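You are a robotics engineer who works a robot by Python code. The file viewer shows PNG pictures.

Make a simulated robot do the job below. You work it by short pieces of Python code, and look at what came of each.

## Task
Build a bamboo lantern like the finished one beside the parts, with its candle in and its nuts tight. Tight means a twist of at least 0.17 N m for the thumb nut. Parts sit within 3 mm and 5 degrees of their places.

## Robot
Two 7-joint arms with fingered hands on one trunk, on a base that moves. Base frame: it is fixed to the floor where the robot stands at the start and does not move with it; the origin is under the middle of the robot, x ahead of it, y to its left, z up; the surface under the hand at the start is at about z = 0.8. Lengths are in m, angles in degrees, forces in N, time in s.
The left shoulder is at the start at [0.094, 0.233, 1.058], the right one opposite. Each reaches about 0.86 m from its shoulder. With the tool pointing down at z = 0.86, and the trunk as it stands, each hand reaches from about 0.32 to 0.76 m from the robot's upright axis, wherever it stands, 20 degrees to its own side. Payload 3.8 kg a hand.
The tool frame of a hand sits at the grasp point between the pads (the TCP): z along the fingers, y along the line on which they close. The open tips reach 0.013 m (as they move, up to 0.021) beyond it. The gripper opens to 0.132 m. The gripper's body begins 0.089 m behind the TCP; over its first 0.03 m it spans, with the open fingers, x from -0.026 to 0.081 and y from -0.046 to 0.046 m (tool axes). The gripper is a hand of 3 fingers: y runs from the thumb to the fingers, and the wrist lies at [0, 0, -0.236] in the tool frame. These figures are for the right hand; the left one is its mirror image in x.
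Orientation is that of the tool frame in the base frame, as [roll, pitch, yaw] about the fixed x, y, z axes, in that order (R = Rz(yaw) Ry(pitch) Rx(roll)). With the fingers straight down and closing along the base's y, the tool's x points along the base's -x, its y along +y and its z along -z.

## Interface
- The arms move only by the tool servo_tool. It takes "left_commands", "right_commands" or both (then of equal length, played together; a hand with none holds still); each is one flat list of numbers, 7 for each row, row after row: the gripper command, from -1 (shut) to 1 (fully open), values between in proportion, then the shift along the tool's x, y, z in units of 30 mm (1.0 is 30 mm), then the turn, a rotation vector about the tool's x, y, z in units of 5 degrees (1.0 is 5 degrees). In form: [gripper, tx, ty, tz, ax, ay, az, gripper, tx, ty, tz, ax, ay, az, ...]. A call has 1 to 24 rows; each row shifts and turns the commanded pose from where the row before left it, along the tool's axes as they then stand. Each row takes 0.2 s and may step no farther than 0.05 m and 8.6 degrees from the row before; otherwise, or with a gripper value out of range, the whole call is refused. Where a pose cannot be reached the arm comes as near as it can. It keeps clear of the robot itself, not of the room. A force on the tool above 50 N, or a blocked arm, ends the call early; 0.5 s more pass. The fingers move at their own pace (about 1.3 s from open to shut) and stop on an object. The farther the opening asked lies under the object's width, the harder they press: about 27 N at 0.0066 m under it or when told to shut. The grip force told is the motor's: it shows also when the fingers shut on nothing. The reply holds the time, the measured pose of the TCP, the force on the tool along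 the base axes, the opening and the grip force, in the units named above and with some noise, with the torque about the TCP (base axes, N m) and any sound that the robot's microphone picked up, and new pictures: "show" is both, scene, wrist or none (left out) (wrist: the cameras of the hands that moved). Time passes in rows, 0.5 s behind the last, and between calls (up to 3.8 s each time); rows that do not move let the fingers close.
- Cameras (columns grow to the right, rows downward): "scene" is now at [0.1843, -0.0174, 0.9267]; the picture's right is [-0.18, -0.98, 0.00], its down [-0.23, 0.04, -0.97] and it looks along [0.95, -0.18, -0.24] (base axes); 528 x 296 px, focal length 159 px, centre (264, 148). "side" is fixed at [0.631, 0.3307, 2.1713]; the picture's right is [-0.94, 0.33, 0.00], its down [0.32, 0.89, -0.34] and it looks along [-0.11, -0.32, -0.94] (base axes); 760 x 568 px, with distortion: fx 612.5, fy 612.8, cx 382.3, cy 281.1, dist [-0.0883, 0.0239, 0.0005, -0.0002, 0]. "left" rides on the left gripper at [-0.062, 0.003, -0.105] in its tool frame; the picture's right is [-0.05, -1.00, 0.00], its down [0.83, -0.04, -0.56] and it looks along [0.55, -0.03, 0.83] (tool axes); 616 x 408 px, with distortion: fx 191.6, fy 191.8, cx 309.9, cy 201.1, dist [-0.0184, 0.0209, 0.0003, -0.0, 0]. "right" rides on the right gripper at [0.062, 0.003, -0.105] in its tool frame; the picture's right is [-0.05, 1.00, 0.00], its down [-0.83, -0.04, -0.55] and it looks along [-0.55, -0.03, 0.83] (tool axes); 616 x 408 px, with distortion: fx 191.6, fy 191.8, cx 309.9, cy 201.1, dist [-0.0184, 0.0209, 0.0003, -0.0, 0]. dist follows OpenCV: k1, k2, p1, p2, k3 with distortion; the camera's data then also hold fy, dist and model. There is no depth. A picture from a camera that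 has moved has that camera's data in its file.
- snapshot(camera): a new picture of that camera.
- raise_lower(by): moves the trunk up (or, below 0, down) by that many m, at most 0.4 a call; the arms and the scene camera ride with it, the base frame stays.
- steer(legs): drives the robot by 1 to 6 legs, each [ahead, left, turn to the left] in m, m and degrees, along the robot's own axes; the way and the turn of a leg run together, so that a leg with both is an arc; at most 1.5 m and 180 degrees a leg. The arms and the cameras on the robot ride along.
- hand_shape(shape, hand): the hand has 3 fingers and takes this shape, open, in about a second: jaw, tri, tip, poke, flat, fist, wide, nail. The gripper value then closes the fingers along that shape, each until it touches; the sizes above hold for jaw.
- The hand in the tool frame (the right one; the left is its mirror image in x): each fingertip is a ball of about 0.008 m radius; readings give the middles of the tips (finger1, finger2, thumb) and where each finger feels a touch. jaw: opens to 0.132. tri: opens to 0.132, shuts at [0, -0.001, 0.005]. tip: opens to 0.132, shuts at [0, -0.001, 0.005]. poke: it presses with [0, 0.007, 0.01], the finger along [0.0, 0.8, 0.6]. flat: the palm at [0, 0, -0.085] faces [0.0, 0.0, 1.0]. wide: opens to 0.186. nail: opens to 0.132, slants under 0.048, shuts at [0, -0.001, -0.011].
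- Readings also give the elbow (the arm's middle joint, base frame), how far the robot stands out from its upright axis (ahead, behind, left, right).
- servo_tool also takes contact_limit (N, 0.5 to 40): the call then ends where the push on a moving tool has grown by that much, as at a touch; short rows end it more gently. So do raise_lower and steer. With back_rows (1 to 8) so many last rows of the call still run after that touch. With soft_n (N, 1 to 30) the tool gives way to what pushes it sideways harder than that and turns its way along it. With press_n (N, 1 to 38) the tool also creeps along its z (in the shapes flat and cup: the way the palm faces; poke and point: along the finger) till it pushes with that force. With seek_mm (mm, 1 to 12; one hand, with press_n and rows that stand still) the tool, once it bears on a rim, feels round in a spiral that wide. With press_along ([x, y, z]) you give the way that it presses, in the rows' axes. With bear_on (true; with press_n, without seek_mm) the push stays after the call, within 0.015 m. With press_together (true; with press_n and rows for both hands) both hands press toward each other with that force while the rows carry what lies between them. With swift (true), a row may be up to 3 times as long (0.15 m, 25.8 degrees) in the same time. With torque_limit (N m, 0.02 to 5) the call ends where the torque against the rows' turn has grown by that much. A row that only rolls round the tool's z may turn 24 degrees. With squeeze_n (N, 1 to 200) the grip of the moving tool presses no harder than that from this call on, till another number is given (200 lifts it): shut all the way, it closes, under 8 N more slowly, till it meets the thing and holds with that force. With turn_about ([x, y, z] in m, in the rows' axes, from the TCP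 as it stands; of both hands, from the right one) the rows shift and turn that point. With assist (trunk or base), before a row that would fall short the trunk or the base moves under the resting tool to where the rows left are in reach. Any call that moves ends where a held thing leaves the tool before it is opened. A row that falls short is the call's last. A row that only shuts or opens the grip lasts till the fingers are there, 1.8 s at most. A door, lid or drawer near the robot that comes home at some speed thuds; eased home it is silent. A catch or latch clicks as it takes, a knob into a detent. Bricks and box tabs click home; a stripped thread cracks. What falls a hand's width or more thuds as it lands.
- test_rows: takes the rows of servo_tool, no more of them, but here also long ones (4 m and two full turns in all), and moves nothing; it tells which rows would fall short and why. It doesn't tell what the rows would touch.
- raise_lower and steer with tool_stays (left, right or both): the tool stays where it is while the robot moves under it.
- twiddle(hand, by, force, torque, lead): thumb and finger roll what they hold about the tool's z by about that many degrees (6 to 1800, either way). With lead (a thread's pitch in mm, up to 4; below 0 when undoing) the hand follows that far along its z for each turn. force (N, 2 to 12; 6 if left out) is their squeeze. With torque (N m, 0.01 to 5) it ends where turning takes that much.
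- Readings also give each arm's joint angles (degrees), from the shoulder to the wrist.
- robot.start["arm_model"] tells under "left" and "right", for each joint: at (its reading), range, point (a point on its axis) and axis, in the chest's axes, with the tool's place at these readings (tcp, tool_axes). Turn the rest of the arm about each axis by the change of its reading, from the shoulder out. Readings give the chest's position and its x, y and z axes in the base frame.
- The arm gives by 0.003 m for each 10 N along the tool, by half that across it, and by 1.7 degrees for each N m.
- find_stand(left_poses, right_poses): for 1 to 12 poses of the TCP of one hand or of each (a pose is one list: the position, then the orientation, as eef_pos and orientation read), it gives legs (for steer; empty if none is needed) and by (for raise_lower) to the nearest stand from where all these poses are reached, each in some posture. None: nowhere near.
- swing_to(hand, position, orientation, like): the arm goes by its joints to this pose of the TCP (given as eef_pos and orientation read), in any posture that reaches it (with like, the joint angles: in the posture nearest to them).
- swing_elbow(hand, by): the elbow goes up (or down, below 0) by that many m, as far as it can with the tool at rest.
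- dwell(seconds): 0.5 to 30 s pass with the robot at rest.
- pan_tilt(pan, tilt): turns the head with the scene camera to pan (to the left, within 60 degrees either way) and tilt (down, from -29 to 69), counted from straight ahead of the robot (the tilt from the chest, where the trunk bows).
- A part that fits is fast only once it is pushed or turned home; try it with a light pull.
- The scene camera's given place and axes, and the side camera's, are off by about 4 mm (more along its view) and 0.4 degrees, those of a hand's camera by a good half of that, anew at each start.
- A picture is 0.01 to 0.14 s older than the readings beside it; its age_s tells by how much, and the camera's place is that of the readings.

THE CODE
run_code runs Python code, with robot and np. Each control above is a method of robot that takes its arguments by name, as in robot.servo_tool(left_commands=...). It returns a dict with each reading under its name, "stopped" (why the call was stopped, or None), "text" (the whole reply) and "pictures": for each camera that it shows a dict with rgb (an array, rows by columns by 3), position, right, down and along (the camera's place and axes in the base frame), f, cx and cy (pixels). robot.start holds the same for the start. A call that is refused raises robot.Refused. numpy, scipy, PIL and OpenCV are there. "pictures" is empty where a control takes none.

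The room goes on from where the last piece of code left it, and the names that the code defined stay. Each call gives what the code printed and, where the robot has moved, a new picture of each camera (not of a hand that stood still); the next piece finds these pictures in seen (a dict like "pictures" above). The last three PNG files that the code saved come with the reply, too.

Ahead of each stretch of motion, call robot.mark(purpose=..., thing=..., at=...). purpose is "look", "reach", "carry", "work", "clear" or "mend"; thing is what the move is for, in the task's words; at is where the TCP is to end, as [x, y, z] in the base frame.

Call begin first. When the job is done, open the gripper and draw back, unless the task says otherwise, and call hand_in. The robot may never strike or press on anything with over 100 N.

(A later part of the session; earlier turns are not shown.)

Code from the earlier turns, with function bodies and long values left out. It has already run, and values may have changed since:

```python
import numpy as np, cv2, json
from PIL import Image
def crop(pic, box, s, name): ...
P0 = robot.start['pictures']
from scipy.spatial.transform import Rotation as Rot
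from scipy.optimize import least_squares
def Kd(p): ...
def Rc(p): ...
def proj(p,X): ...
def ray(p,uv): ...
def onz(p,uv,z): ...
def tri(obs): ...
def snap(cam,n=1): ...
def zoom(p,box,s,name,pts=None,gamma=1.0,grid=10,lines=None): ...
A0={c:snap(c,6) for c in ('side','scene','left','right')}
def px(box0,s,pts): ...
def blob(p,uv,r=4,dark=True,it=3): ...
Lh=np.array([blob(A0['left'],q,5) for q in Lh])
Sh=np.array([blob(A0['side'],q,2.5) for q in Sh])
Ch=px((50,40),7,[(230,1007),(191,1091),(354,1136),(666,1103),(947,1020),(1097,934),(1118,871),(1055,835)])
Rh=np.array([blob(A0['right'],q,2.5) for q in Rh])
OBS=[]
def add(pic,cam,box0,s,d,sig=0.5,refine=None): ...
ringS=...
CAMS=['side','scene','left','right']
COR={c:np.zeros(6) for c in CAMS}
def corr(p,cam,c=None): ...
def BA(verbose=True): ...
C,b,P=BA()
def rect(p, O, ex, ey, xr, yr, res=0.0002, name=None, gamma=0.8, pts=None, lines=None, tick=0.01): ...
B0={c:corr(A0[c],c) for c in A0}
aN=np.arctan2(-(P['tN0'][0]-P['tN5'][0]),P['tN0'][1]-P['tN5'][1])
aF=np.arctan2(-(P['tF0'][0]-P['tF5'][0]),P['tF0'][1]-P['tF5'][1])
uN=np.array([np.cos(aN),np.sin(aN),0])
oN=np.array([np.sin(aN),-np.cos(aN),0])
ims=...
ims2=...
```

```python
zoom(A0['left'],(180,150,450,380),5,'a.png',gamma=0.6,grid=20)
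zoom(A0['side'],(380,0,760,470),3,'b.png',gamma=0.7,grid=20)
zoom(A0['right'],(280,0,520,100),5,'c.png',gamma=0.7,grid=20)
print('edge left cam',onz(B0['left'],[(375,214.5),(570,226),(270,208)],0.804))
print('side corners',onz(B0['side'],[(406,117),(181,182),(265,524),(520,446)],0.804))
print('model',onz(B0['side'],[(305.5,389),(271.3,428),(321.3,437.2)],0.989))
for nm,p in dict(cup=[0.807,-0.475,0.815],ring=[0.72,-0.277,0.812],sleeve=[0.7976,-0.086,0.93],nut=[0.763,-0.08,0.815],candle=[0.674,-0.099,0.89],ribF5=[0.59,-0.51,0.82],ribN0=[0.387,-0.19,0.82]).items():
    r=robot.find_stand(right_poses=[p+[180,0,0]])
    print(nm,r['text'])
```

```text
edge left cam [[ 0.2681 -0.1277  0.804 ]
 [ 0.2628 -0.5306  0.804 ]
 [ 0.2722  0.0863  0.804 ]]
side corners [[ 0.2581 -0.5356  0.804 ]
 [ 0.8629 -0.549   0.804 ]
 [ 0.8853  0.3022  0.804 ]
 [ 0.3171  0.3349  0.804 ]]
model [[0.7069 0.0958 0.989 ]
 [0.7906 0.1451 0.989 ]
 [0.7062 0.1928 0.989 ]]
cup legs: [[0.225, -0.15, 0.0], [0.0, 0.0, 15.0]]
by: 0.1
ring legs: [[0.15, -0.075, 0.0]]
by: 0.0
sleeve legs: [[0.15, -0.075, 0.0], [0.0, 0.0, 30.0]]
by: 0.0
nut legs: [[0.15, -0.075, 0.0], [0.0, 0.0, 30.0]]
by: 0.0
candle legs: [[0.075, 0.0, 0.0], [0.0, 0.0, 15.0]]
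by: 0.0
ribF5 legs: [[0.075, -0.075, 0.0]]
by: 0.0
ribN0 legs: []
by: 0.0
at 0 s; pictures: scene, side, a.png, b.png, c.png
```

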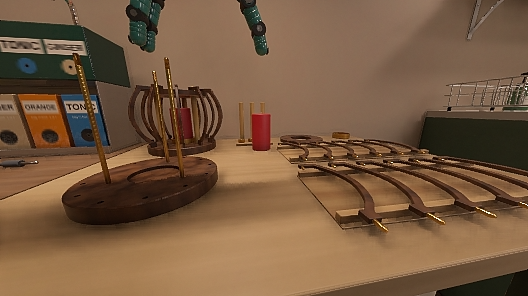

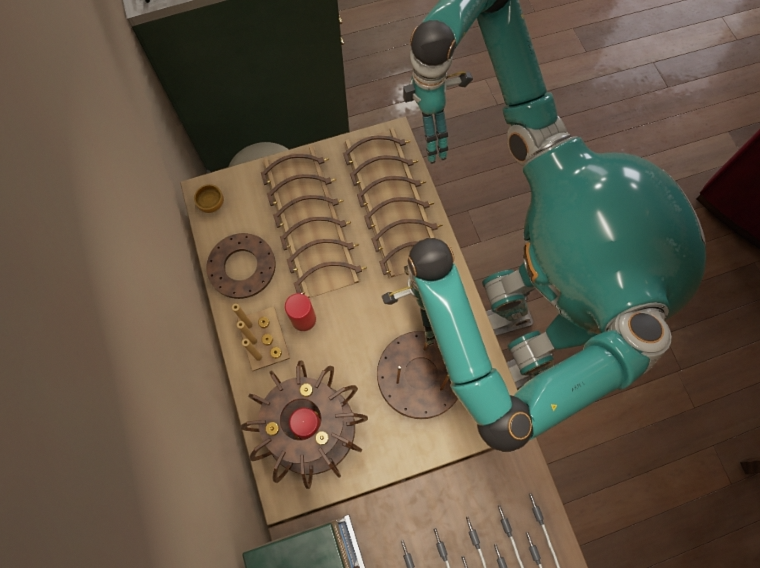

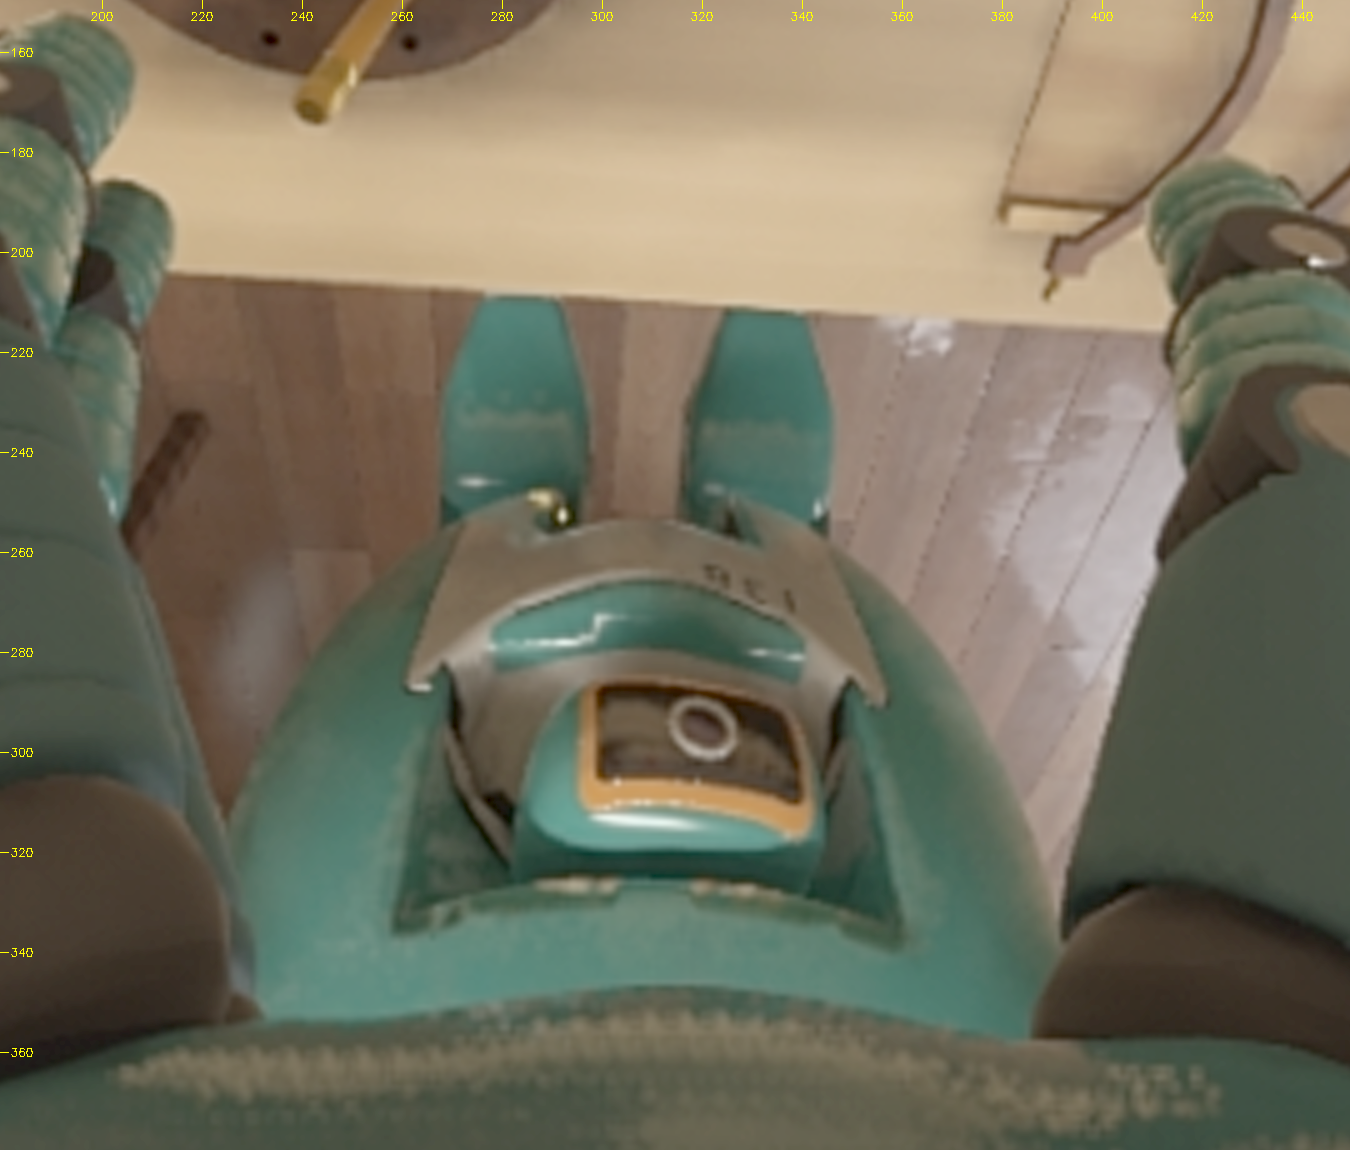

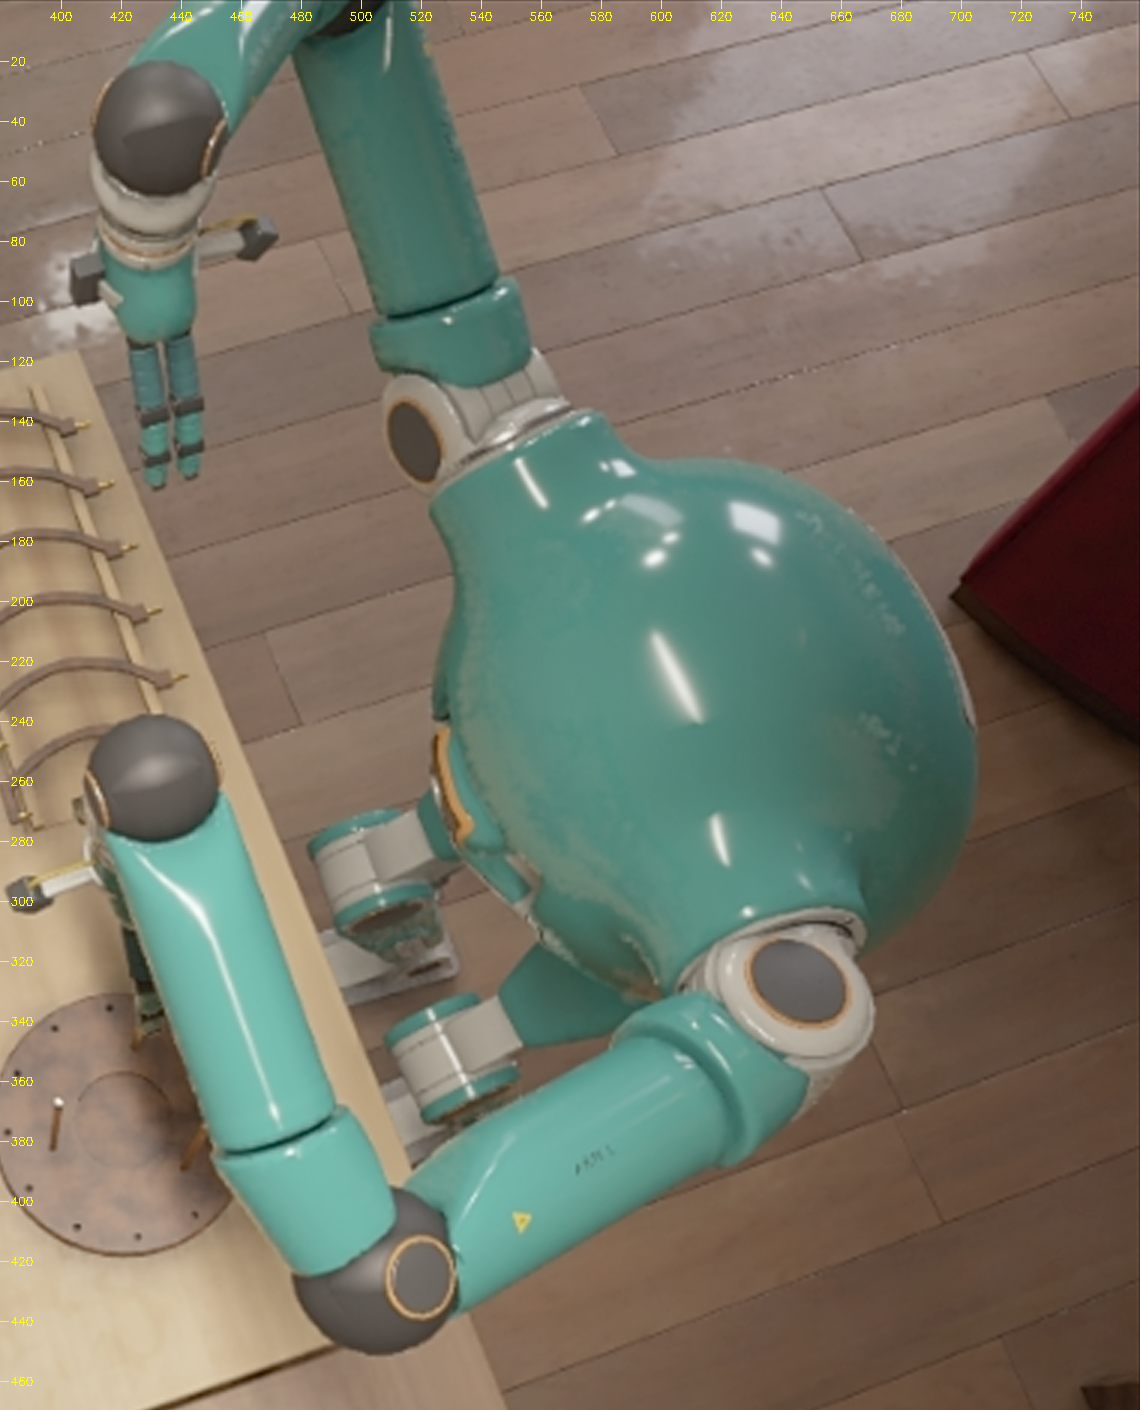

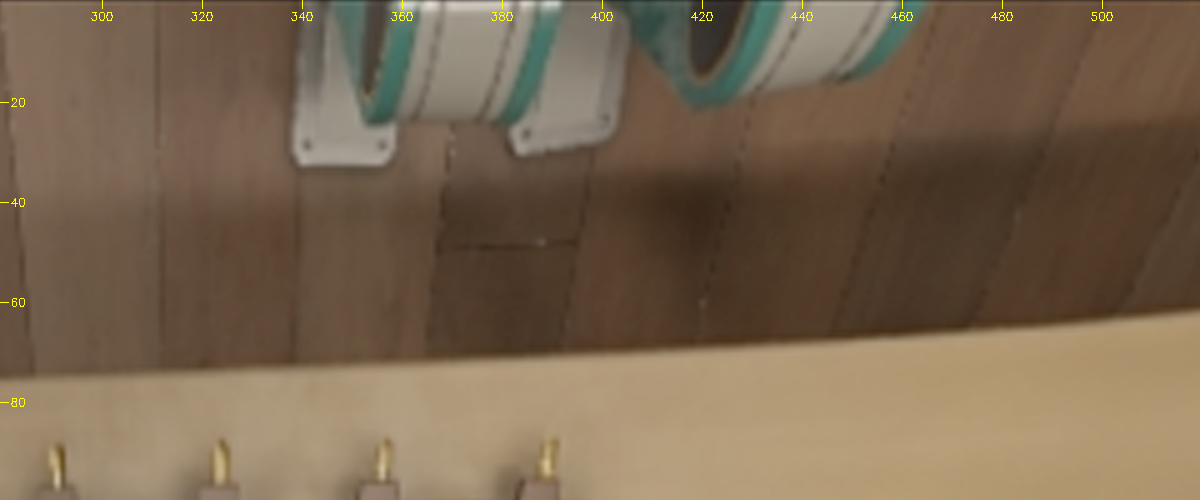

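```python
AM=robot.start['arm_model']
def rotm(a,t):
    a=a/np.linalg.norm(a); K=np.array([[0,-a[2],a[1]],[a[2],0,-a[0]],[-a[1],a[0],0]])
    return np.eye(3)+np.sin(t)*K+(1-np.cos(t))*K@K
MD={h:{k:np.array(v,float) for k,v in AM[h].items()} for h in AM}
def fk_chest(h,q,J=False):
    m=MD[h]; R=np.eye(3); t=np.zeros(3); pts=[]; axs=[]
    for i in range(7):
        pts.append(R@m['point'][i]+t); axs.append(R@m['axis'][i])
        Ri=rotm(m['axis'][i],np.radians(q[i]-m['at'][i]))
        t=t+R@(m['point'][i]-Ri@m['point'][i]); R=R@Ri
    p=R@m['tcp']+t; Rt=R@m['tool_axes'].T
    return p,Rt,np.array(pts),np.array(axs)
def chest_of(r): return np.array(r['chest position']), np.array(r['chest axes']).T
CH0=chest_of(robot.start)
def chest_at(x,y,hd,ch=None):
    ch=CH0 if ch is None else ch
    Rz=Rot.from_euler('z',hd,degrees=True).as_matrix(); return Rz@ch[0]+[x,y,0], Rz@ch[1]
def fk(h,q,ch):
    p,R,pts,axs=fk_chest(h,q); return ch[1]@p+ch[0], ch[1]@R, pts@ch[1].T+ch[0], axs@ch[1].T
def E(rpy): return Rot.from_euler('xyz',rpy,degrees=True).as_matrix()
def rpy(R): return Rot.from_matrix(R).as_euler('xyz',degrees=True)
def ik(h,p,R,ch,q0,iters=60,mid=0.0):
    q=np.array(q0,float); lo,hi=MD[h]['range'].T
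    for i in range(iters):
        pp,RR,pts,axs=fk(h,q,ch)
        u,s,vt=np.linalg.svd(R@RR.T)
        e=np.r_[p-pp,0.25*Rot.from_matrix(u@vt).as_rotvec()]
        if np.linalg.norm(e)<2e-4 and (mid==0 or i>iters-5): break
        Jm=np.r_[np.cross(axs,pp-pts).T,0.25*axs.T]
        w=np.ones(7)
        for _ in range(2):
            Jw=Jm*w; Ji=Jw.T@np.linalg.inv(Jw@Jw.T+1e-4*np.eye(6))
            dq=w*(Ji@e)
            if mid and i<iters-10:
                c=(q-(lo+hi)/2)/((hi-lo)/2); g=-mid*c**5
                dq+=w*((np.eye(7)-Ji@Jw)@g)
            bad=((q>=hi-1e-6)&(dq>0))|((q<=lo+1e-6)&(dq<0))
            if not bad.any(): break
            w[bad]=0
        m=np.abs(dq).max(); dq*=min(1,0.3/max(m,1e-9))
        q=np.clip(q+np.degrees(dq),lo,hi)
    pp,RR,pts,axs=fk(h,q,ch)
    err=np.linalg.norm(np.r_[p-pp,0.25*Rot.from_matrix(R@RR.T).as_rotvec()])
    return q,err,pts
def margin(h,q):
    lo,hi=MD[h]['range'].T; return np.minimum(q-lo,hi-q).min()
for h in ('left','right'):
    p,R,pts,axs=fk(h,robot.start[h+'_joint angles'],CH0); print(h,p,rpy(R)); print(pts)
    best=0
    for q4 in (2,10,20,30,40,60,144):
        q=np.array(robot.start[h+'_joint angles']); q[3]=q4; pts=fk(h,q,CH0)[2]; print(q4,np.linalg.norm(pts[5]-pts[1]).round(3),end='; ')
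    print()
def down(yaw): return E([180,0,yaw])
q0=np.array([60,60,0,60,0,60,0.])
tg=dict(cup=[0.807,-0.475,0.815],ring=[0.777,-0.277,0.812],sleeve2=[0.7976,-0.046,0.93],sleeve2up=[0.7976,-0.046,0.98],nut=[0.757,-0.042,0.815],lant=[0.466,0.114,0.835],lantup=[0.466,0.114,1.02],rodB=[0.437,0.162,1.135],rodC=[0.439,0.065,1.135],rodA=[0.522,0.115,1.135])
for st in [(0.1,-0.05,30),(0.11,-0.05,20),(0.08,-0.08,35),(0.11,-0.02,25)]:
    ch=chest_at(*st); print(st)
    for k,p in tg.items():
        q,err,pts=ik('right',np.array(p),down(0),ch,q0,80,0.3); print('  ',k,q.round(0),round(err,4),pts[3].round(3))
```

```text
left [0.4378 0.0157 1.0087] [179.9874  -0.     179.9731]
[[0.0628 0.1741 1.0385]
 [0.0923 0.2335 1.0575]
 [0.1835 0.2589 1.0773]
 [0.4014 0.2912 1.1346]
 [0.4323 0.2054 1.1751]
 [0.4378 0.0156 1.2449]
 [0.4379 0.0156 1.19  ]]
2 0.621; 10 0.623; 20 0.621; 30 0.614; 40 0.603; 60 0.567; 144 0.249; 
right [ 0.3223 -0.2974  1.1301] [-179.967     0.0745  179.932 ]
[[ 0.0628 -0.1737  1.0385]
 [ 0.0756 -0.2415  1.0359]
 [ 0.0822 -0.3178  1.0951]
 [ 0.1185 -0.4819  1.2485]
 [ 0.1891 -0.4351  1.3012]
 [ 0.3221 -0.2972  1.3665]
 [ 0.3221 -0.2973  1.3114]]
2 0.621; 10 0.623; 20 0.621; 30 0.614; 40 0.603; 60 0.567; 144 0.249; 
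(0.1, -0.05, 30)
   cup [ 60. 105. -55.  55. -64.  78. -91.] 0.0 [ 0.514 -0.443  1.101]
   ring [ 77. 103. -59.  88. -77.  78. -53.] 0.0 [ 0.526 -0.43   1.104]
   sleeve2 [126.  74. -88.  72. -75.  93. -36.] 0.0 [ 0.602 -0.271  1.143]
   sleeve2up [132.  73. -90.  67. -73.  98. -37.] 0.0 [ 0.597 -0.262  1.165]
   nut [110.  77. -83.  88. -81.  81. -25.] 0.0 [ 0.606 -0.297  1.093]
   lant [124.  52. -85. 120. -82.  80.  35.] 0.0 [ 0.608 -0.144  1.12 ]
   lantup [143.  55. -76. 108. -60.  95.  27.] 0.0 [ 0.577 -0.161  1.215]
   rodB [155.  43. -75.  84. -52. 106.  23.] 0.0 [ 0.523 -0.106  1.271]
   rodC [153.  59. -69. 103. -47. 108.  28.] 0.0 [ 0.551 -0.19   1.261]
   rodA [154.  54. -80.  85. -54. 108.  10.] 0.0 [ 0.546 -0.163  1.263]
(0.11, -0.05, 20)
   cup [ 92.  93. -74.  54. -75.  83. -87.] 0.0 [ 0.51  -0.462  1.082]
   ring [102.  88. -78.  84. -80.  81. -51.] 0.0 [ 0.529 -0.439  1.091]
   sleeve2 [129.  57. -91.  60. -73.  92. -39.] 0.0 [ 0.587 -0.258  1.146]
   sleeve2up [134.  55. -92.  55. -70.  97. -42.] 0.0 [ 0.58  -0.246  1.17 ]
   nut [116.  61. -87.  78. -80.  81. -28.] 0.0 [ 0.594 -0.29   1.091]
   lant [128.  38. -85. 111. -81.  79.  29.] 0.0 [ 0.583 -0.156  1.122]
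   lantup [145.  42. -76. 100. -60.  94.  21.] 0.0 [ 0.55  -0.171  1.22 ]
   rodB [157.  31. -73.  75. -53. 106.  16.] 0.0 [ 0.49  -0.115  1.273]
   rodC [155.  48. -69.  96. -49. 106.  22.] 0.0 [ 0.522 -0.204  1.271]
   rodA [155.  41. -80.  75. -54. 107.   3.] 0.0 [ 0.515 -0.166  1.269]
(0.08, -0.08, 35)
   cup [ 48. 109. -50.  55. -57.  75. -91.] 0.0 [ 0.516 -0.444  1.112]
   ring [ 70. 106. -55.  87. -75.  76. -53.] 0.0 [ 0.528 -0.431  1.111]
   sleeve2 [125.  76. -88.  68. -75.  94. -36.] 0.0 [ 0.598 -0.268  1.14 ]
   sleeve2up [131.  75. -91.  63. -74.  99. -38.] 0.0 [ 0.593 -0.258  1.163]
   nut [109.  79. -83.  84. -81.  81. -26.] 0.0 [ 0.603 -0.295  1.092]
   lant [123.  55. -85. 117. -82.  80.  33.] 0.0 [ 0.6   -0.149  1.118]
   lantup [142.  58. -78. 105. -61.  96.  25.] 0.0 [ 0.569 -0.163  1.212]
   rodB [155.  45. -78.  81. -54. 107.  21.] 0.0 [ 0.513 -0.108  1.269]
   rodC [153.  61. -72. 100. -49. 109.  27.] 0.0 [ 0.545 -0.191  1.258]
   rodA [154.  56. -83.  81. -56. 109.   9.] 0.0 [ 0.539 -0.162  1.26 ]
(0.11, -0.02, 25)
   cup [ 76.  99. -64.  50. -70.  81. -94.] 0.0 [ 0.513 -0.429  1.086]
   ring [ 88.  99. -68.  87. -79.  79. -55.] 0.0 [ 0.519 -0.421  1.098]
   sleeve2 [127.  71. -89.  72. -74.  93. -37.] 0.0 [ 0.595 -0.265  1.145]
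   sleeve2up [133.  70. -91.  67. -72.  98. -39.] 0.0 [ 0.59  -0.256  1.168]
   nut [112.  74. -84.  88. -81.  81. -27.] 0.0 [ 0.599 -0.292  1.093]
   lant [125.  49. -85. 122. -82.  79.  34.] 0.0 [ 0.606 -0.145  1.122]
   lantup [143.  53. -74. 111. -59.  95.  26.] 0.0 [ 0.573 -0.162  1.217]
   rodB [156.  42. -72.  87. -51. 106.  22.] 0.0 [ 0.523 -0.107  1.273]
   rodC [153.  58. -66. 105. -46. 107.  27.] 0.0 [ 0.546 -0.192  1.263]
   rodA [154.  53. -78.  87. -53. 108.   9.] 0.0 [ 0.543 -0.164  1.264]
at 0 s; pictures: none, as the robot has not moved
```

```python
from scipy.spatial.transform import Slerp
from scipy.interpolate import CubicSpline, PchipInterpolator
LAST=dict(robot.start); LOG=[]
GRIP={'left':1.0,'right':1.0}
CMD={}
def meas(h,r=None):
    r=LAST if r is None else r
    return np.array(r[h+'_eef_pos'],float),E(r[h+'_orientation'])
def fkpose(h,r=None):
    r=LAST if r is None else r
    p,R,_,_=fk(h,r[h+'_joint angles'],chest_of(r)); u,s,vt=np.linalg.svd(R); return p,u@vt
def upd(r,show=True):
    LAST.update({k:v for k,v in r.items() if k!='pictures'}); LOG.append(r)
    if show: brief(r)
    return r
def brief(r,hs=('left','right')):
    print('t',r.get('clock'),'stopped:',r['stopped'])
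    for h in hs:
        if h+'_eef_pos' in r:
            print(' ',h,r[h+'_eef_pos'],r[h+'_orientation'],'F',r[h+'_ft_force'],'T',r[h+'_torque'],'w',r[h+'_gripper_width'],'g',r[h+'_finger_force'],'q',r[h+'_joint angles'])
    known=('_eef_pos','_orientation','_ft_force','_torque','_gripper_width','_finger_force','_joint angles','_elbow','_shape','_fingertips')
    for l in r['text'].split('\n'):
        k=l.split(':')[0]
        if not k.endswith(known) and k not in ('clock','trunk travel left (down, up)','stands out','chest position','chest axes','head pan, tilt','robot x, y, heading'): print('  |',l)
def path(start,wps,n=None,step=0.04,ang=7.0,ease=(True,True),blend=0.03):
    """start=(p,R,g); wps=list of (p,R,g). Polyline with rounded corners, eased; returns list of (p,R,g)"""
    pts=[start]+list(wps)
    Ps=np.array([w[0] for w in pts],float); Rs=Rot.from_matrix([w[1] for w in pts]); Gs=np.array([w[2] for w in pts],float)
    seg=np.maximum(np.linalg.norm(np.diff(Ps,axis=0),axis=1)/step,np.degrees((Rs[:-1].inv()*Rs[1:]).magnitude())/ang)
    seg=np.maximum(seg,0.05); S=np.r_[0,np.cumsum(seg)]; L=S[-1]; sl=Slerp(S,Rs)
    def pos(s):
        p=np.array([np.interp(s,S,Ps[:,i]) for i in range(3)])
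        for j in range(1,len(pts)-1):
            la=np.linalg.norm(Ps[j]-Ps[j-1]); lb=np.linalg.norm(Ps[j+1]-Ps[j])
            if la<1e-5 or lb<1e-5: continue
            d=min(blend,0.5*la,0.5*lb); sa=d/la*seg[j-1]; sb=d/lb*seg[j]
            if S[j]-sa<s<S[j]+sb:
                t=(s-S[j]+sa)/(sa+sb); A=Ps[j]+(Ps[j-1]-Ps[j])*d/la; B=Ps[j]+(Ps[j+1]-Ps[j])*d/lb
                p=(1-t)**2*A+2*t*(1-t)*Ps[j]+t*t*B
        return p
    ramp=lambda k,N:min(1,(k+0.7)/2.2 if ease[0] else 1,(N-1-k+0.5)/2.6 if ease[1] else 1)
    N=1
    while sum(ramp(k,N) for k in range(N))<L: N+=1
    if n: N=max(N,n)
    w=np.array([ramp(k,N) for k in range(N)]); ss=np.clip(np.cumsum(w)/w.sum()*L,0,L)
    return [(pos(s),sl(s).as_matrix(),float(np.interp(s,S,Gs))) for s in ss]
def torows(start,seq):
    p,R=start[0],start[1]; out=[]
    for pp,RR,g in seq:
        t=R.T@(pp-p)/0.03; a=np.degrees(Rot.from_matrix(R.T@RR).as_rotvec())/5
        out.append([float(np.clip(g,-1,1))]+[float(x) for x in t]+[float(x) for x in a]); p,R=pp,RR
    return out
def cur(h):
    if h in CMD: return CMD[h][0],CMD[h][1],GRIP[h]
    p,R=fkpose(h); return p,R,GRIP[h]
def plan(left=None,right=None,n=None,**kw):
    W={h:w for h,w in (('left',left),('right',right)) if w is not None}
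    for h in W:
        g=GRIP[h]; R=cur(h)[1]; ww=[]
        for w in W[h]:
            R=R if len(w)<2 or w[1] is None else w[1]; g=g if len(w)<3 or w[2] is None else w[2]; ww.append((np.array(w[0],float),R,g))
        W[h]=ww
    S={h:path(cur(h),W[h],n,**kw) for h in W}; N=max(len(s) for s in S.values())
    return {h:path(cur(h),W[h],N,**kw) for h in W}
def simik(S,ch=None,q=None):
    for h in S:
        qq=np.array(LAST[h+'_joint angles'] if q is None else q[h],float); worst=0; mm=999
        for p,R,g in S[h]:
            qq,e,pts=ik(h,p,R,chest_of(LAST) if ch is None else ch,qq,25,0.2); worst=max(worst,e); mm=min(mm,margin(h,qq))
        print('  sim',h,len(S[h]),'rows; err',round(worst,4),'margin',round(mm,1),'q',qq.round(0),'elbow',pts[3].round(3))
def test(S):
    a={h+'_commands':sum(torows(cur(h),S[h])[:24],[]) for h in S}
    r=robot.test_rows(**a); print('  test:',r['text']); return r
def run(S,hold=0,quiet=False,**kw):
    S={h:list(s)+[s[-1]]*hold for h,s in S.items()}
    N=len(next(iter(S.values()))); k=int(np.ceil(N/24)); m=int(np.ceil(N/k)); r=None
    for i in range(0,N,m):
        a={h+'_commands':sum(torows(cur(h),S[h][i:i+m]),[]) for h in S}
        r=upd(robot.servo_tool(**a,**kw),False)
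        for h in S:
            p,R,g=S[h][i:i+m][-1]; GRIP[h]=g; CMD[h]=(p,R)
            if r['stopped'] or 'press_n' in kw or 'soft_n' in kw: CMD.pop(h)
        if r['stopped']: break
    if not quiet: brief(r,list(S))
    return r
def gw(w): return float(np.clip(2*w/0.132-1,-1,1))
Rz=lambda a:Rot.from_euler('z',a,degrees=True).as_matrix()
Ry=lambda a:Rot.from_euler('y',a,degrees=True).as_matrix()
Rx=lambda a:Rot.from_euler('x',a,degrees=True).as_matrix()
ST=np.array([0.1,-0.05,0]); 
pL=Rz(-30)@(np.array([0.42,0.36,1.04])-ST); RL=Rz(-30)@down(-80)@Ry(20)
print(pL,rpy(RL),RL[:,2])
S=plan(left=[([0.44,0.05,1.05],None,1),(pL,RL,1)]); simik(S); test(S)
```

```text
[0.4821 0.1951 1.04  ] [ 180.  -20. -110.] [-0.117  -0.3214 -0.9397]
  sim left 14 rows; err 0.0 margin 16.5 q [132.  80. -75.  94. -52.  96.  30.] elbow [0.296 0.459 1.171]
  test: every row is in reach
left fingertips at the last pose, as now bent (base frame): [[0.417, 0.229, 1.032], [0.409, 0.208, 1.04], [0.553, 0.168, 1.037]]
at 0 s; pictures: scene, side
```

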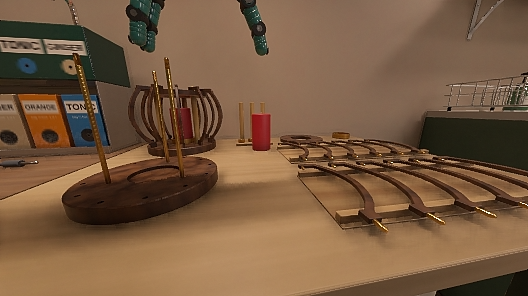

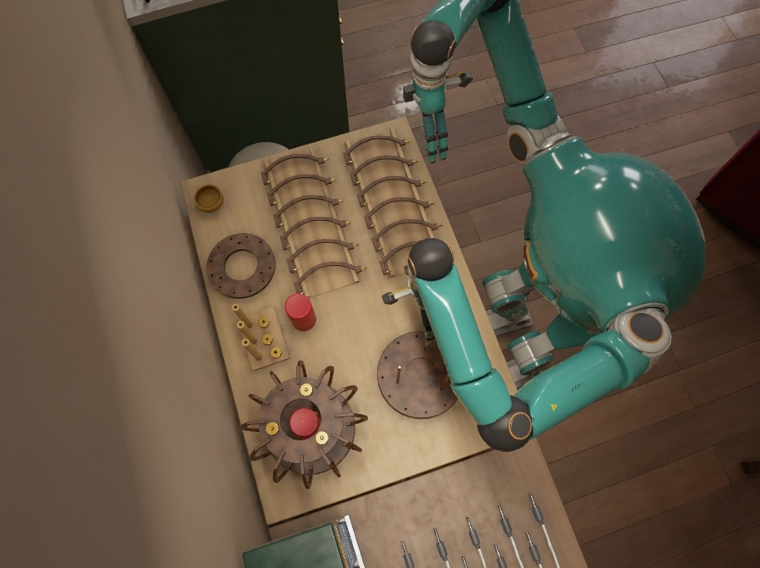

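```python
robot.mark(purpose='clear',thing='lantern base rods',at=[float(x) for x in pL])
r=run(S,show='wrist')
L1=r['pictures']['left']; rL1=r
robot.mark(purpose='reach',thing='candle cup',at=[0.807,-0.475,0.815])
r=upd(robot.steer(legs=[[0.085,-0.075,30]]))
print(r['robot x, y, heading'],r['chest position'],r['chest axes'],r['head pan, tilt'])
CMD.clear()
```

```text
t 3.3 stopped: None
  left [0.4845, 0.1941, 1.0429] [-179.9, -20.0, -109.9] F [-0.6, -0.2, 0.5] T [0.0, -0.04, 0.0] w 0.132 g 0.1 q [128.8, 79.3, -71.1, 93.9, -52.7, 97.3, 31.2]
  | left joints allow a turn about the tool's z of: [210.0, -150.0]
t 5.3 stopped: None
  left [0.4246, 0.3597, 1.0421] [-179.9, -20.1, -80.1] F [-0.3, 0.4, 0.1] T [0.01, -0.02, 0.0] w 0.132 g 0.0 q [128.8, 79.3, -71.0, 93.9, -52.7, 97.3, 31.2]
  right [0.531, -0.1462, 1.1308] [179.9, 0.0, -150.1] F [-0.1, -0.1, 0.6] T [-0.01, -0.02, 0.0] w 0.132 g 0.2 q [37.5, 130.0, 32.6, 107.5, -38.8, 108.6, 136.1]
[0.1001, -0.0507, 29.9] [0.143, -0.0268, 1.0509] [[0.7583, 0.4373, -0.4836], [-0.4998, 0.8662, -0.0004], [0.4187, 0.242, 0.8753]] [-10.6, 13.7]
at 5 s; pictures: scene, right, left, side
```

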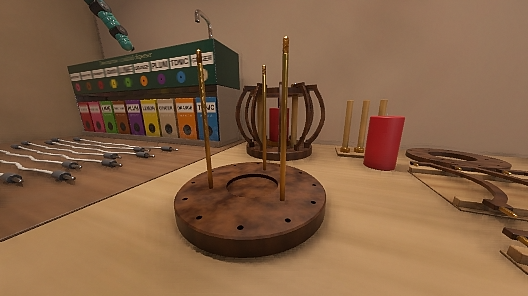

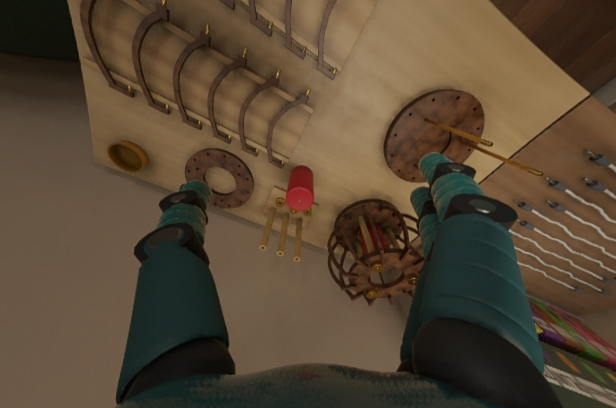

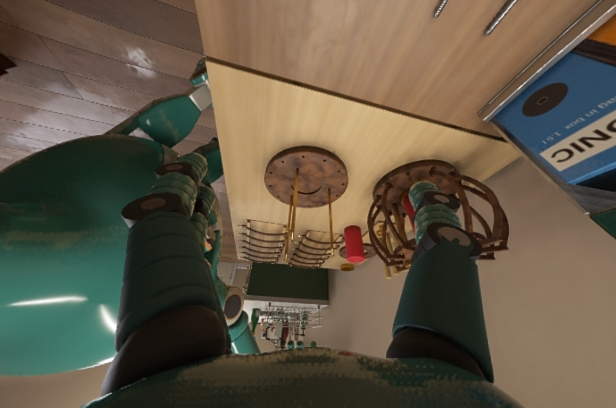

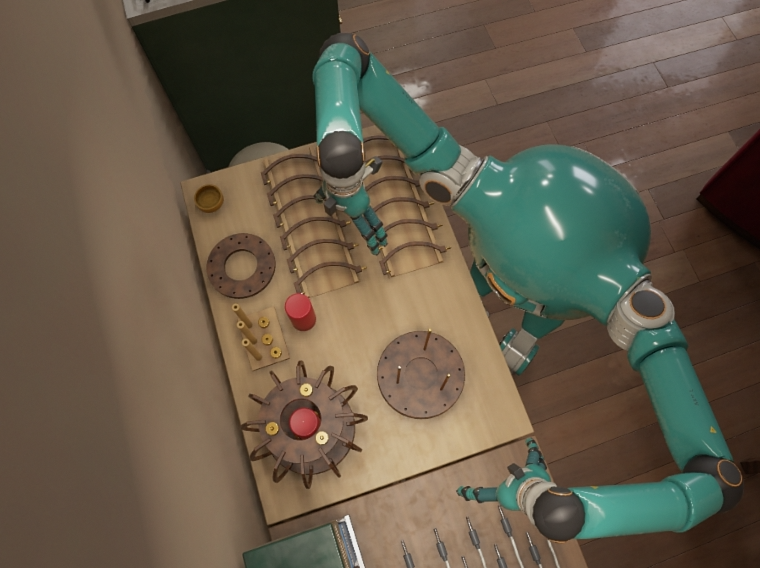

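```python
def camrel(h,r,pic):
    p,R=meas(h,r); p2,R2=fkpose(h,r)
    return R.T@(pic['position']-p), R2.T@(pic['position']-p2), np.degrees(Rot.from_matrix(R2.T@Rc(pic).T).as_rotvec())
A1={c:snap(c,4) for c in ('side','scene','left','right')}
print(camrel('left',robot.start,P0['left'])); print(camrel('left',rL1,L1)); print(camrel('left',LAST,A1['left'])); print(camrel('left',LAST,seen['left']))
print(camrel('right',robot.start,P0['right'])); print(camrel('right',LAST,A1['right'])); print(camrel('right',LAST,seen['right']))
print(rL1['text'])
H=np.array([P[f'H{k}'] for k in range(12)]); RT=np.array([P['R'+a] for a in 'ABC']); FT=np.array([P['f'+a] for a in 'ABC'])
q=corr(A1['scene'],'scene'); zoom(q,(165,25,340,265),5,'a.png',proj(q,np.r_[H,RT,FT]),0.7)
q=corr(A1['left'],'left'); zoom(q,(250,135,380,275),8,'b.png',proj(q,np.r_[H,RT,FT]),0.7)
q=corr(A1['right'],'right'); zoom(q,(375,80,555,195),8,'c.png',proj(q,np.r_[H,RT,FT]),0.7)
```

```text
(array([-0.0622,  0.0019, -0.1041]), array([-0.0626,  0.003 , -0.1054]), array([-25.7974,  27.3694, -90.1457]))
(array([-0.0631,  0.0032, -0.1032]), array([-0.0624,  0.003 , -0.1044]), array([-25.9476,  27.3218, -90.0177]))
(array([-0.0607,  0.0055, -0.1038]), array([-0.0609,  0.0063, -0.1031]), array([-25.9503,  27.266 , -90.0708]))
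(array([-0.0607,  0.0055, -0.1038]), array([-0.0609,  0.0063, -0.1031]), array([-25.9503,  27.266 , -90.0708]))
(array([ 0.0606,  0.0039, -0.1026]), array([ 0.06  ,  0.0035, -0.1028]), array([-25.8559, -27.1876,  90.1178]))
(array([ 0.0609,  0.0043, -0.1042]), array([ 0.0613,  0.0042, -0.1035]), array([-25.8869, -27.1916,  90.1223]))
(array([ 0.0609,  0.0043, -0.1042]), array([ 0.0613,  0.0042, -0.1035]), array([-25.8869, -27.1916,  90.1223]))
clock: 3.3
left_eef_pos: [0.4845, 0.1941, 1.0429]
left_orientation: [-179.9, -20.0, -109.9]
left_ft_force: [-0.6, -0.2, 0.5]
left_torque: [0.0, -0.04, 0.0]
left_gripper_width: 0.132
left_finger_force: 0.1
left_shape: jaw
left_fingertips: [[-0.0123, 0.0735, 0.005], [0.0118, 0.0738, 0.0046], [0.0001, -0.0753, 0.0038]]
left_joint angles: [128.8, 79.3, -71.1, 93.9, -52.7, 97.3, 31.2]
left_elbow: [0.302, 0.4567, 1.1666]
right_eef_pos: [0.3229, -0.2976, 1.1303]
right_orientation: [179.9, 0.1, 179.9]
right_ft_force: [0.5, 0.0, -0.3]
right_torque: [0.01, 0.02, -0.03]
right_gripper_width: 0.132
right_finger_force: 0.1
right_shape: jaw
right_fingertips: [[0.0118, 0.0732, 0.005], [-0.0117, 0.0741, 0.0046], [-0.0006, -0.0752, 0.0042]]
right_joint angles: [37.5, 130.0, 32.6, 107.5, -38.8, 108.6, 136.1]
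right_elbow: [0.119, -0.4847, 1.2513]
left joints allow a turn about the tool's z of: [210.0, -150.0]
trunk travel left (down, up): [-0.35, 0.132]
robot x, y, heading: [-0.0016, -0.0007, -0.1]
stands out: [0.568, 0.28, 0.526, 0.562]
chest position: [0.0461, 0.0005, 1.0504]
chest axes: [[0.875, 0.0, -0.4841], [0.0, 1.0, 0.0], [0.4841, 0.0, 0.875]]
head pan, tilt: [-10.6, 13.7]
at 5 s; pictures: a.png, b.png, c.png
```

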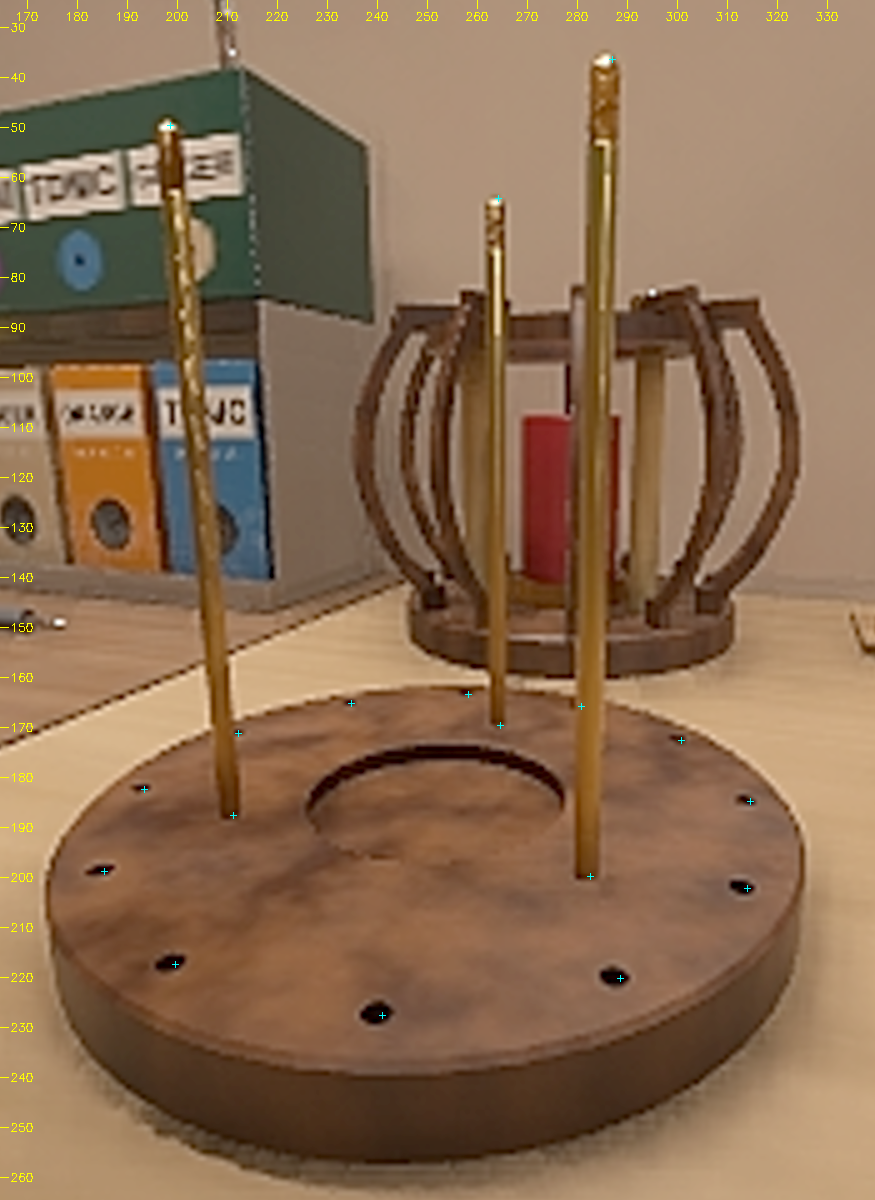

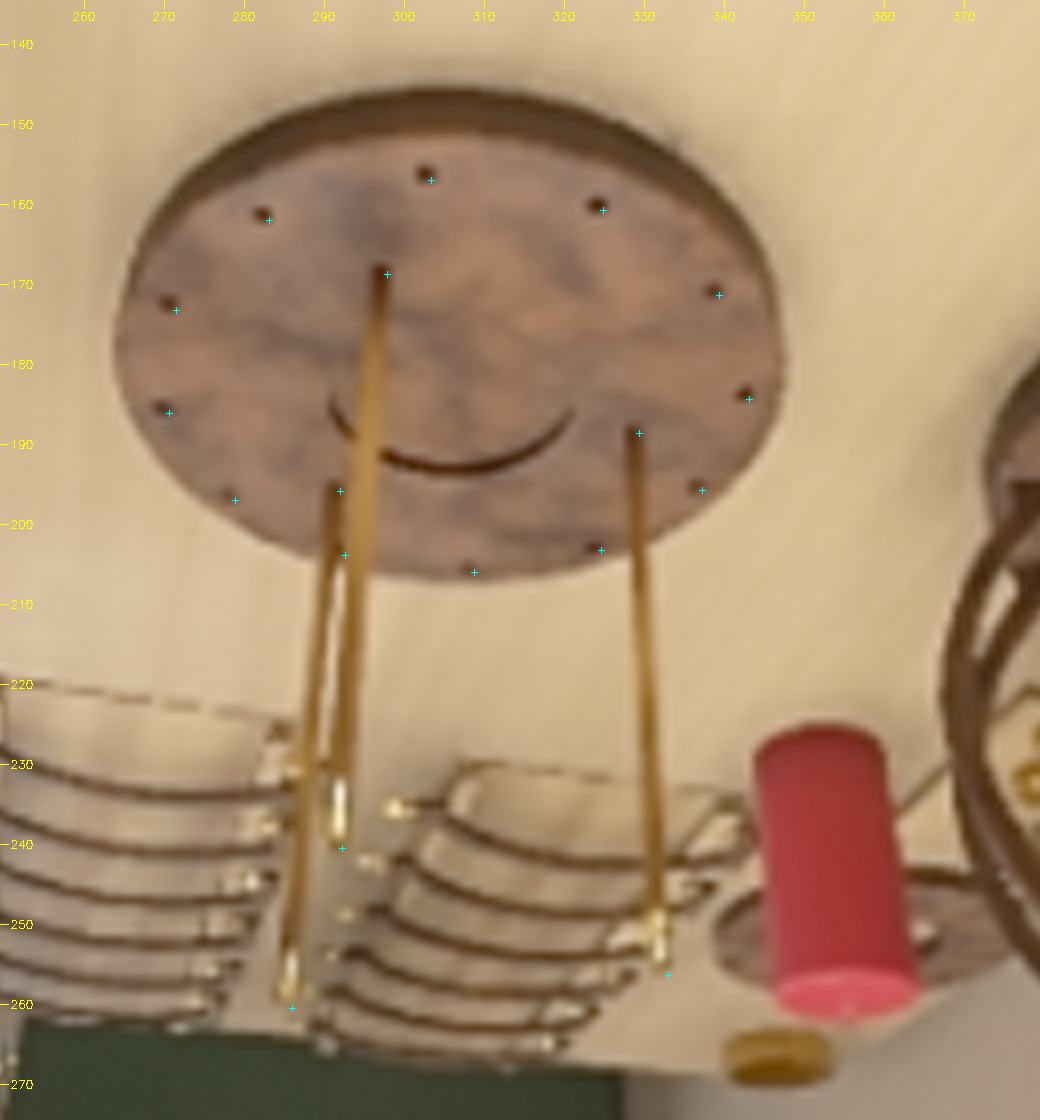

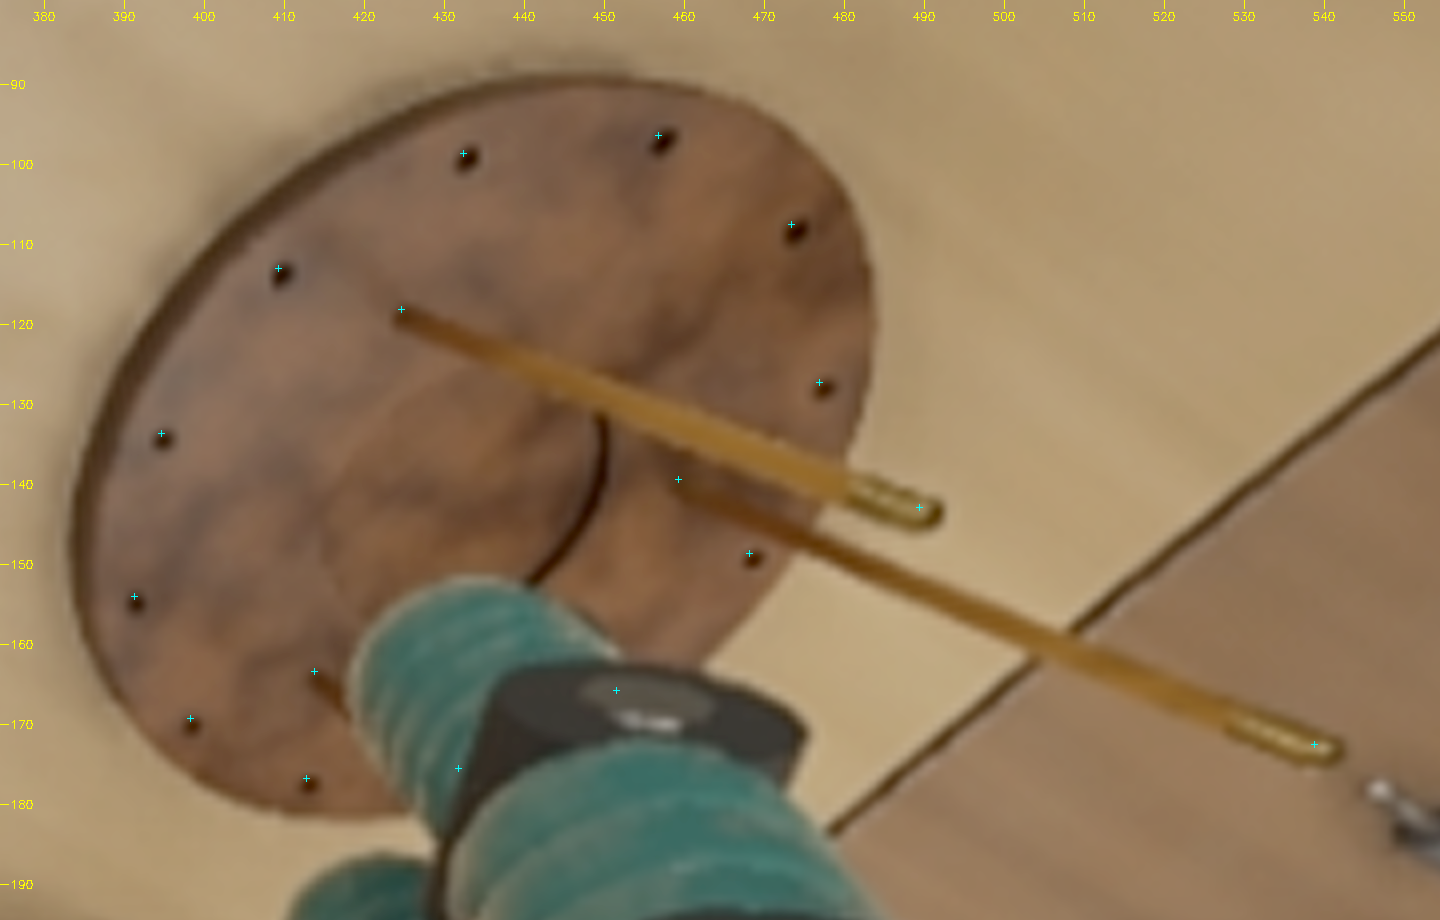

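```python
def auto(pic,cam,ids,r,sig,off=(0,0)):
    q=corr(pic,cam)
    for k in ids:
        uv0=proj(q,P[k])[0]+off; uv=blob(pic,uv0,r); OBS.append((pic,cam,k,uv,sig))
auto(A1['scene'],'scene',[f'H{k}' for k in (3,4,5,6,7,8,9)],4.0,0.25,(-1,-0.3))
auto(A1['left'],'left',[f'H{k}' for k in (0,1,2,3,4,5,6,11)],2.3,0.25,(-0.7,-0.7))
auto(A1['right'],'right',[f'H{k}' for k in (3,4,5,6,7,8,9,10,11,0)],2.6,0.25,(0.4,0.6))
auto(A1['side'],'side',[f'H{k}' for k in (4,5,6)],2.5,0.25)
add(A1['scene'],'scene',(165,25),5,dict(RB=(167,120),RA=(495,199),RC=(604,56),fB=(230,815),fC=(587,876),fA=(497,724)),0.5)
add(A1['right'],'right',(375,80),8,dict(RC=(927,513),RB=(1325,750),fC=(404,315)),0.5)
add(A1['left'],'left',(250,135),8,dict(RB=(338,843),RC=(289,1000),RA=(660,966),fB=(380,270),fA=(634,431),fC=(335,488)),0.6)
zoom(A1['right'],(95,130,325,275),6.5,'a.png',proj(corr(A1['right'],'right'),[P[k] for k in P if k[0] in 'gScn']),0.7)
zoom(A1['scene'],(325,90,528,230),7,'b.png',proj(corr(A1['scene'],'scene'),[P[k] for k in P if k[0] in 'gScn']),0.7)
def BA(verbose=True,ps=0.0008,pa=0.08):
    ids=sorted({o[2] for o in OBS if not o[2].startswith('H')})
    X0=[P[k] if k in P else tri([(corr(o[0],o[1]),o[3]) for o in OBS if o[2]==k])[0] for k in ids]
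    groups={}
    for o in OBS: groups.setdefault((id(o[0]),o[1]),[]).append(o)
    G=list(groups.values()); n0=29+3*len(ids)
    x0=np.r_[np.concatenate([COR[c] for c in CAMS]),b,np.ravel(X0),np.zeros(6*len(G))]
    def unpack(x):
        C={c:x[6*i:6*i+6] for i,c in enumerate(CAMS)}; b=x[24:29]
        P={k:x[29+3*i:32+3*i] for i,k in enumerate(ids)}
        for k in range(12):
            a=b[4]+k*np.pi/6; P[f'H{k}']=np.array([b[0]+b[3]*np.cos(a),b[1]+b[3]*np.sin(a),b[2]])
        return C,b,P
    def res(x):
        C,b,P=unpack(x); r=[]
        for j,g in enumerate(G):
            d=x[n0+6*j:n0+6*j+6]; q=corr(g[0][0],g[0][1],C[g[0][1]]+d)
            r.append(((proj(q,[P[o[2]] for o in g])-np.array([o[3] for o in g]))/np.array([o[4] for o in g])[:,None]).ravel())
            k=0.01 if g[0][1]=='side' else 1
            r.append(d[:3]/(k*ps)); r.append(d[3:]/np.radians(k*pa))
        for c in CAMS:
            k=1 if c in('side','scene') else 0.55
            r.append(C[c][:3]/(k*np.array([0.0025,0.0025,0.004]))); r.append(C[c][3:]/np.radians(0.3*k))
        for a in 'ABC':
            r.append((P['R'+a][:2]-P['f'+a][:2])/0.0003); r.append([(P['f'+a][2]-b[2])/0.0003])
        for ch_ in 'tgSR':
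            tz=np.array([P[k][2] for k in ids if k[0]==ch_]); r.append((tz-tz.mean())/0.0003)
        return np.concatenate(r)
    s=least_squares(res,x0,x_scale=1e-3,loss='soft_l1',max_nfev=25)
    C,bb,PP=unpack(s.x)
    print('cost',s.cost,len(s.fun))
    for c in CAMS: print(c,(C[c][:3]*1e3).round(1),np.degrees(C[c][3:]).round(2))
    for j,g in enumerate(G): d=s.x[n0+6*j:n0+6*j+6]; print('  pic',g[0][1],len(g),(Rc(g[0][0]).T@d[:3]*1e3).round(1),np.degrees(d[3:]).round(2))
    print('base',bb[:4],np.degrees(bb[4]))
    return C,bb,PP
C,b,P=BA(); COR.update(C)
for k in ('RA','RB','RC','cup','candle','S0','S1','S2','ga','gb','gc','nut0'): print(k,P[k])
```

```text
cost 179.5315497954795 482
side [-0.2  6.5  2. ] [-0.12 -0.03  0.11]
scene [-1.2  1.3  7.4] [-0.1   0.03  0.33]
left [ 0.3  1.9 -1.1] [ 0.06 -0.06 -0.17]
right [-0.9 -0.7 -1.1] [ 0.05 -0.07 -0.08]
  pic left 34 [-0.2  0.1  0.1] [ 0.03 -0.03 -0.03]
  pic side 40 [-0.  0. -0.] [-0.  0. -0.]
  pic scene 21 [ 0.2  0.2 -0. ] [0.   0.01 0.01]
  pic right 48 [-0.  -0.3  0.6] [-0.04  0.01  0.01]
  pic scene 13 [-0.  -0.1 -0.1] [-0.01 -0.    0.01]
  pic left 14 [0.2 0.1 0.2] [-0.01  0.02  0.  ]
  pic right 13 [-0.4 -0.2 -0.7] [ 0.06 -0.02 -0.03]
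  pic side 3 [ 0. -0. -0.] [ 0. -0.  0.]
base [0.4651 0.114  0.8235 0.0858] 16.19224079948799
RA [0.5208 0.1154 0.9894]
RB [0.436  0.1616 0.9892]
RC [0.4378 0.0648 0.9892]
cup [ 0.8061 -0.4748  0.8175]
candle [ 0.6735 -0.0986  0.9091]
S0 [ 0.7968 -0.1262  0.9489]
S1 [ 0.7969 -0.0861  0.9488]
S2 [ 0.7968 -0.0461  0.9489]
ga [ 0.7644 -0.3318  0.813 ]
gb [ 0.7344 -0.2391  0.813 ]
gc [ 0.8293 -0.2592  0.813 ]
nut0 [ 0.7622 -0.1205  0.8169]
at 5 s; pictures: a.png, b.png
```

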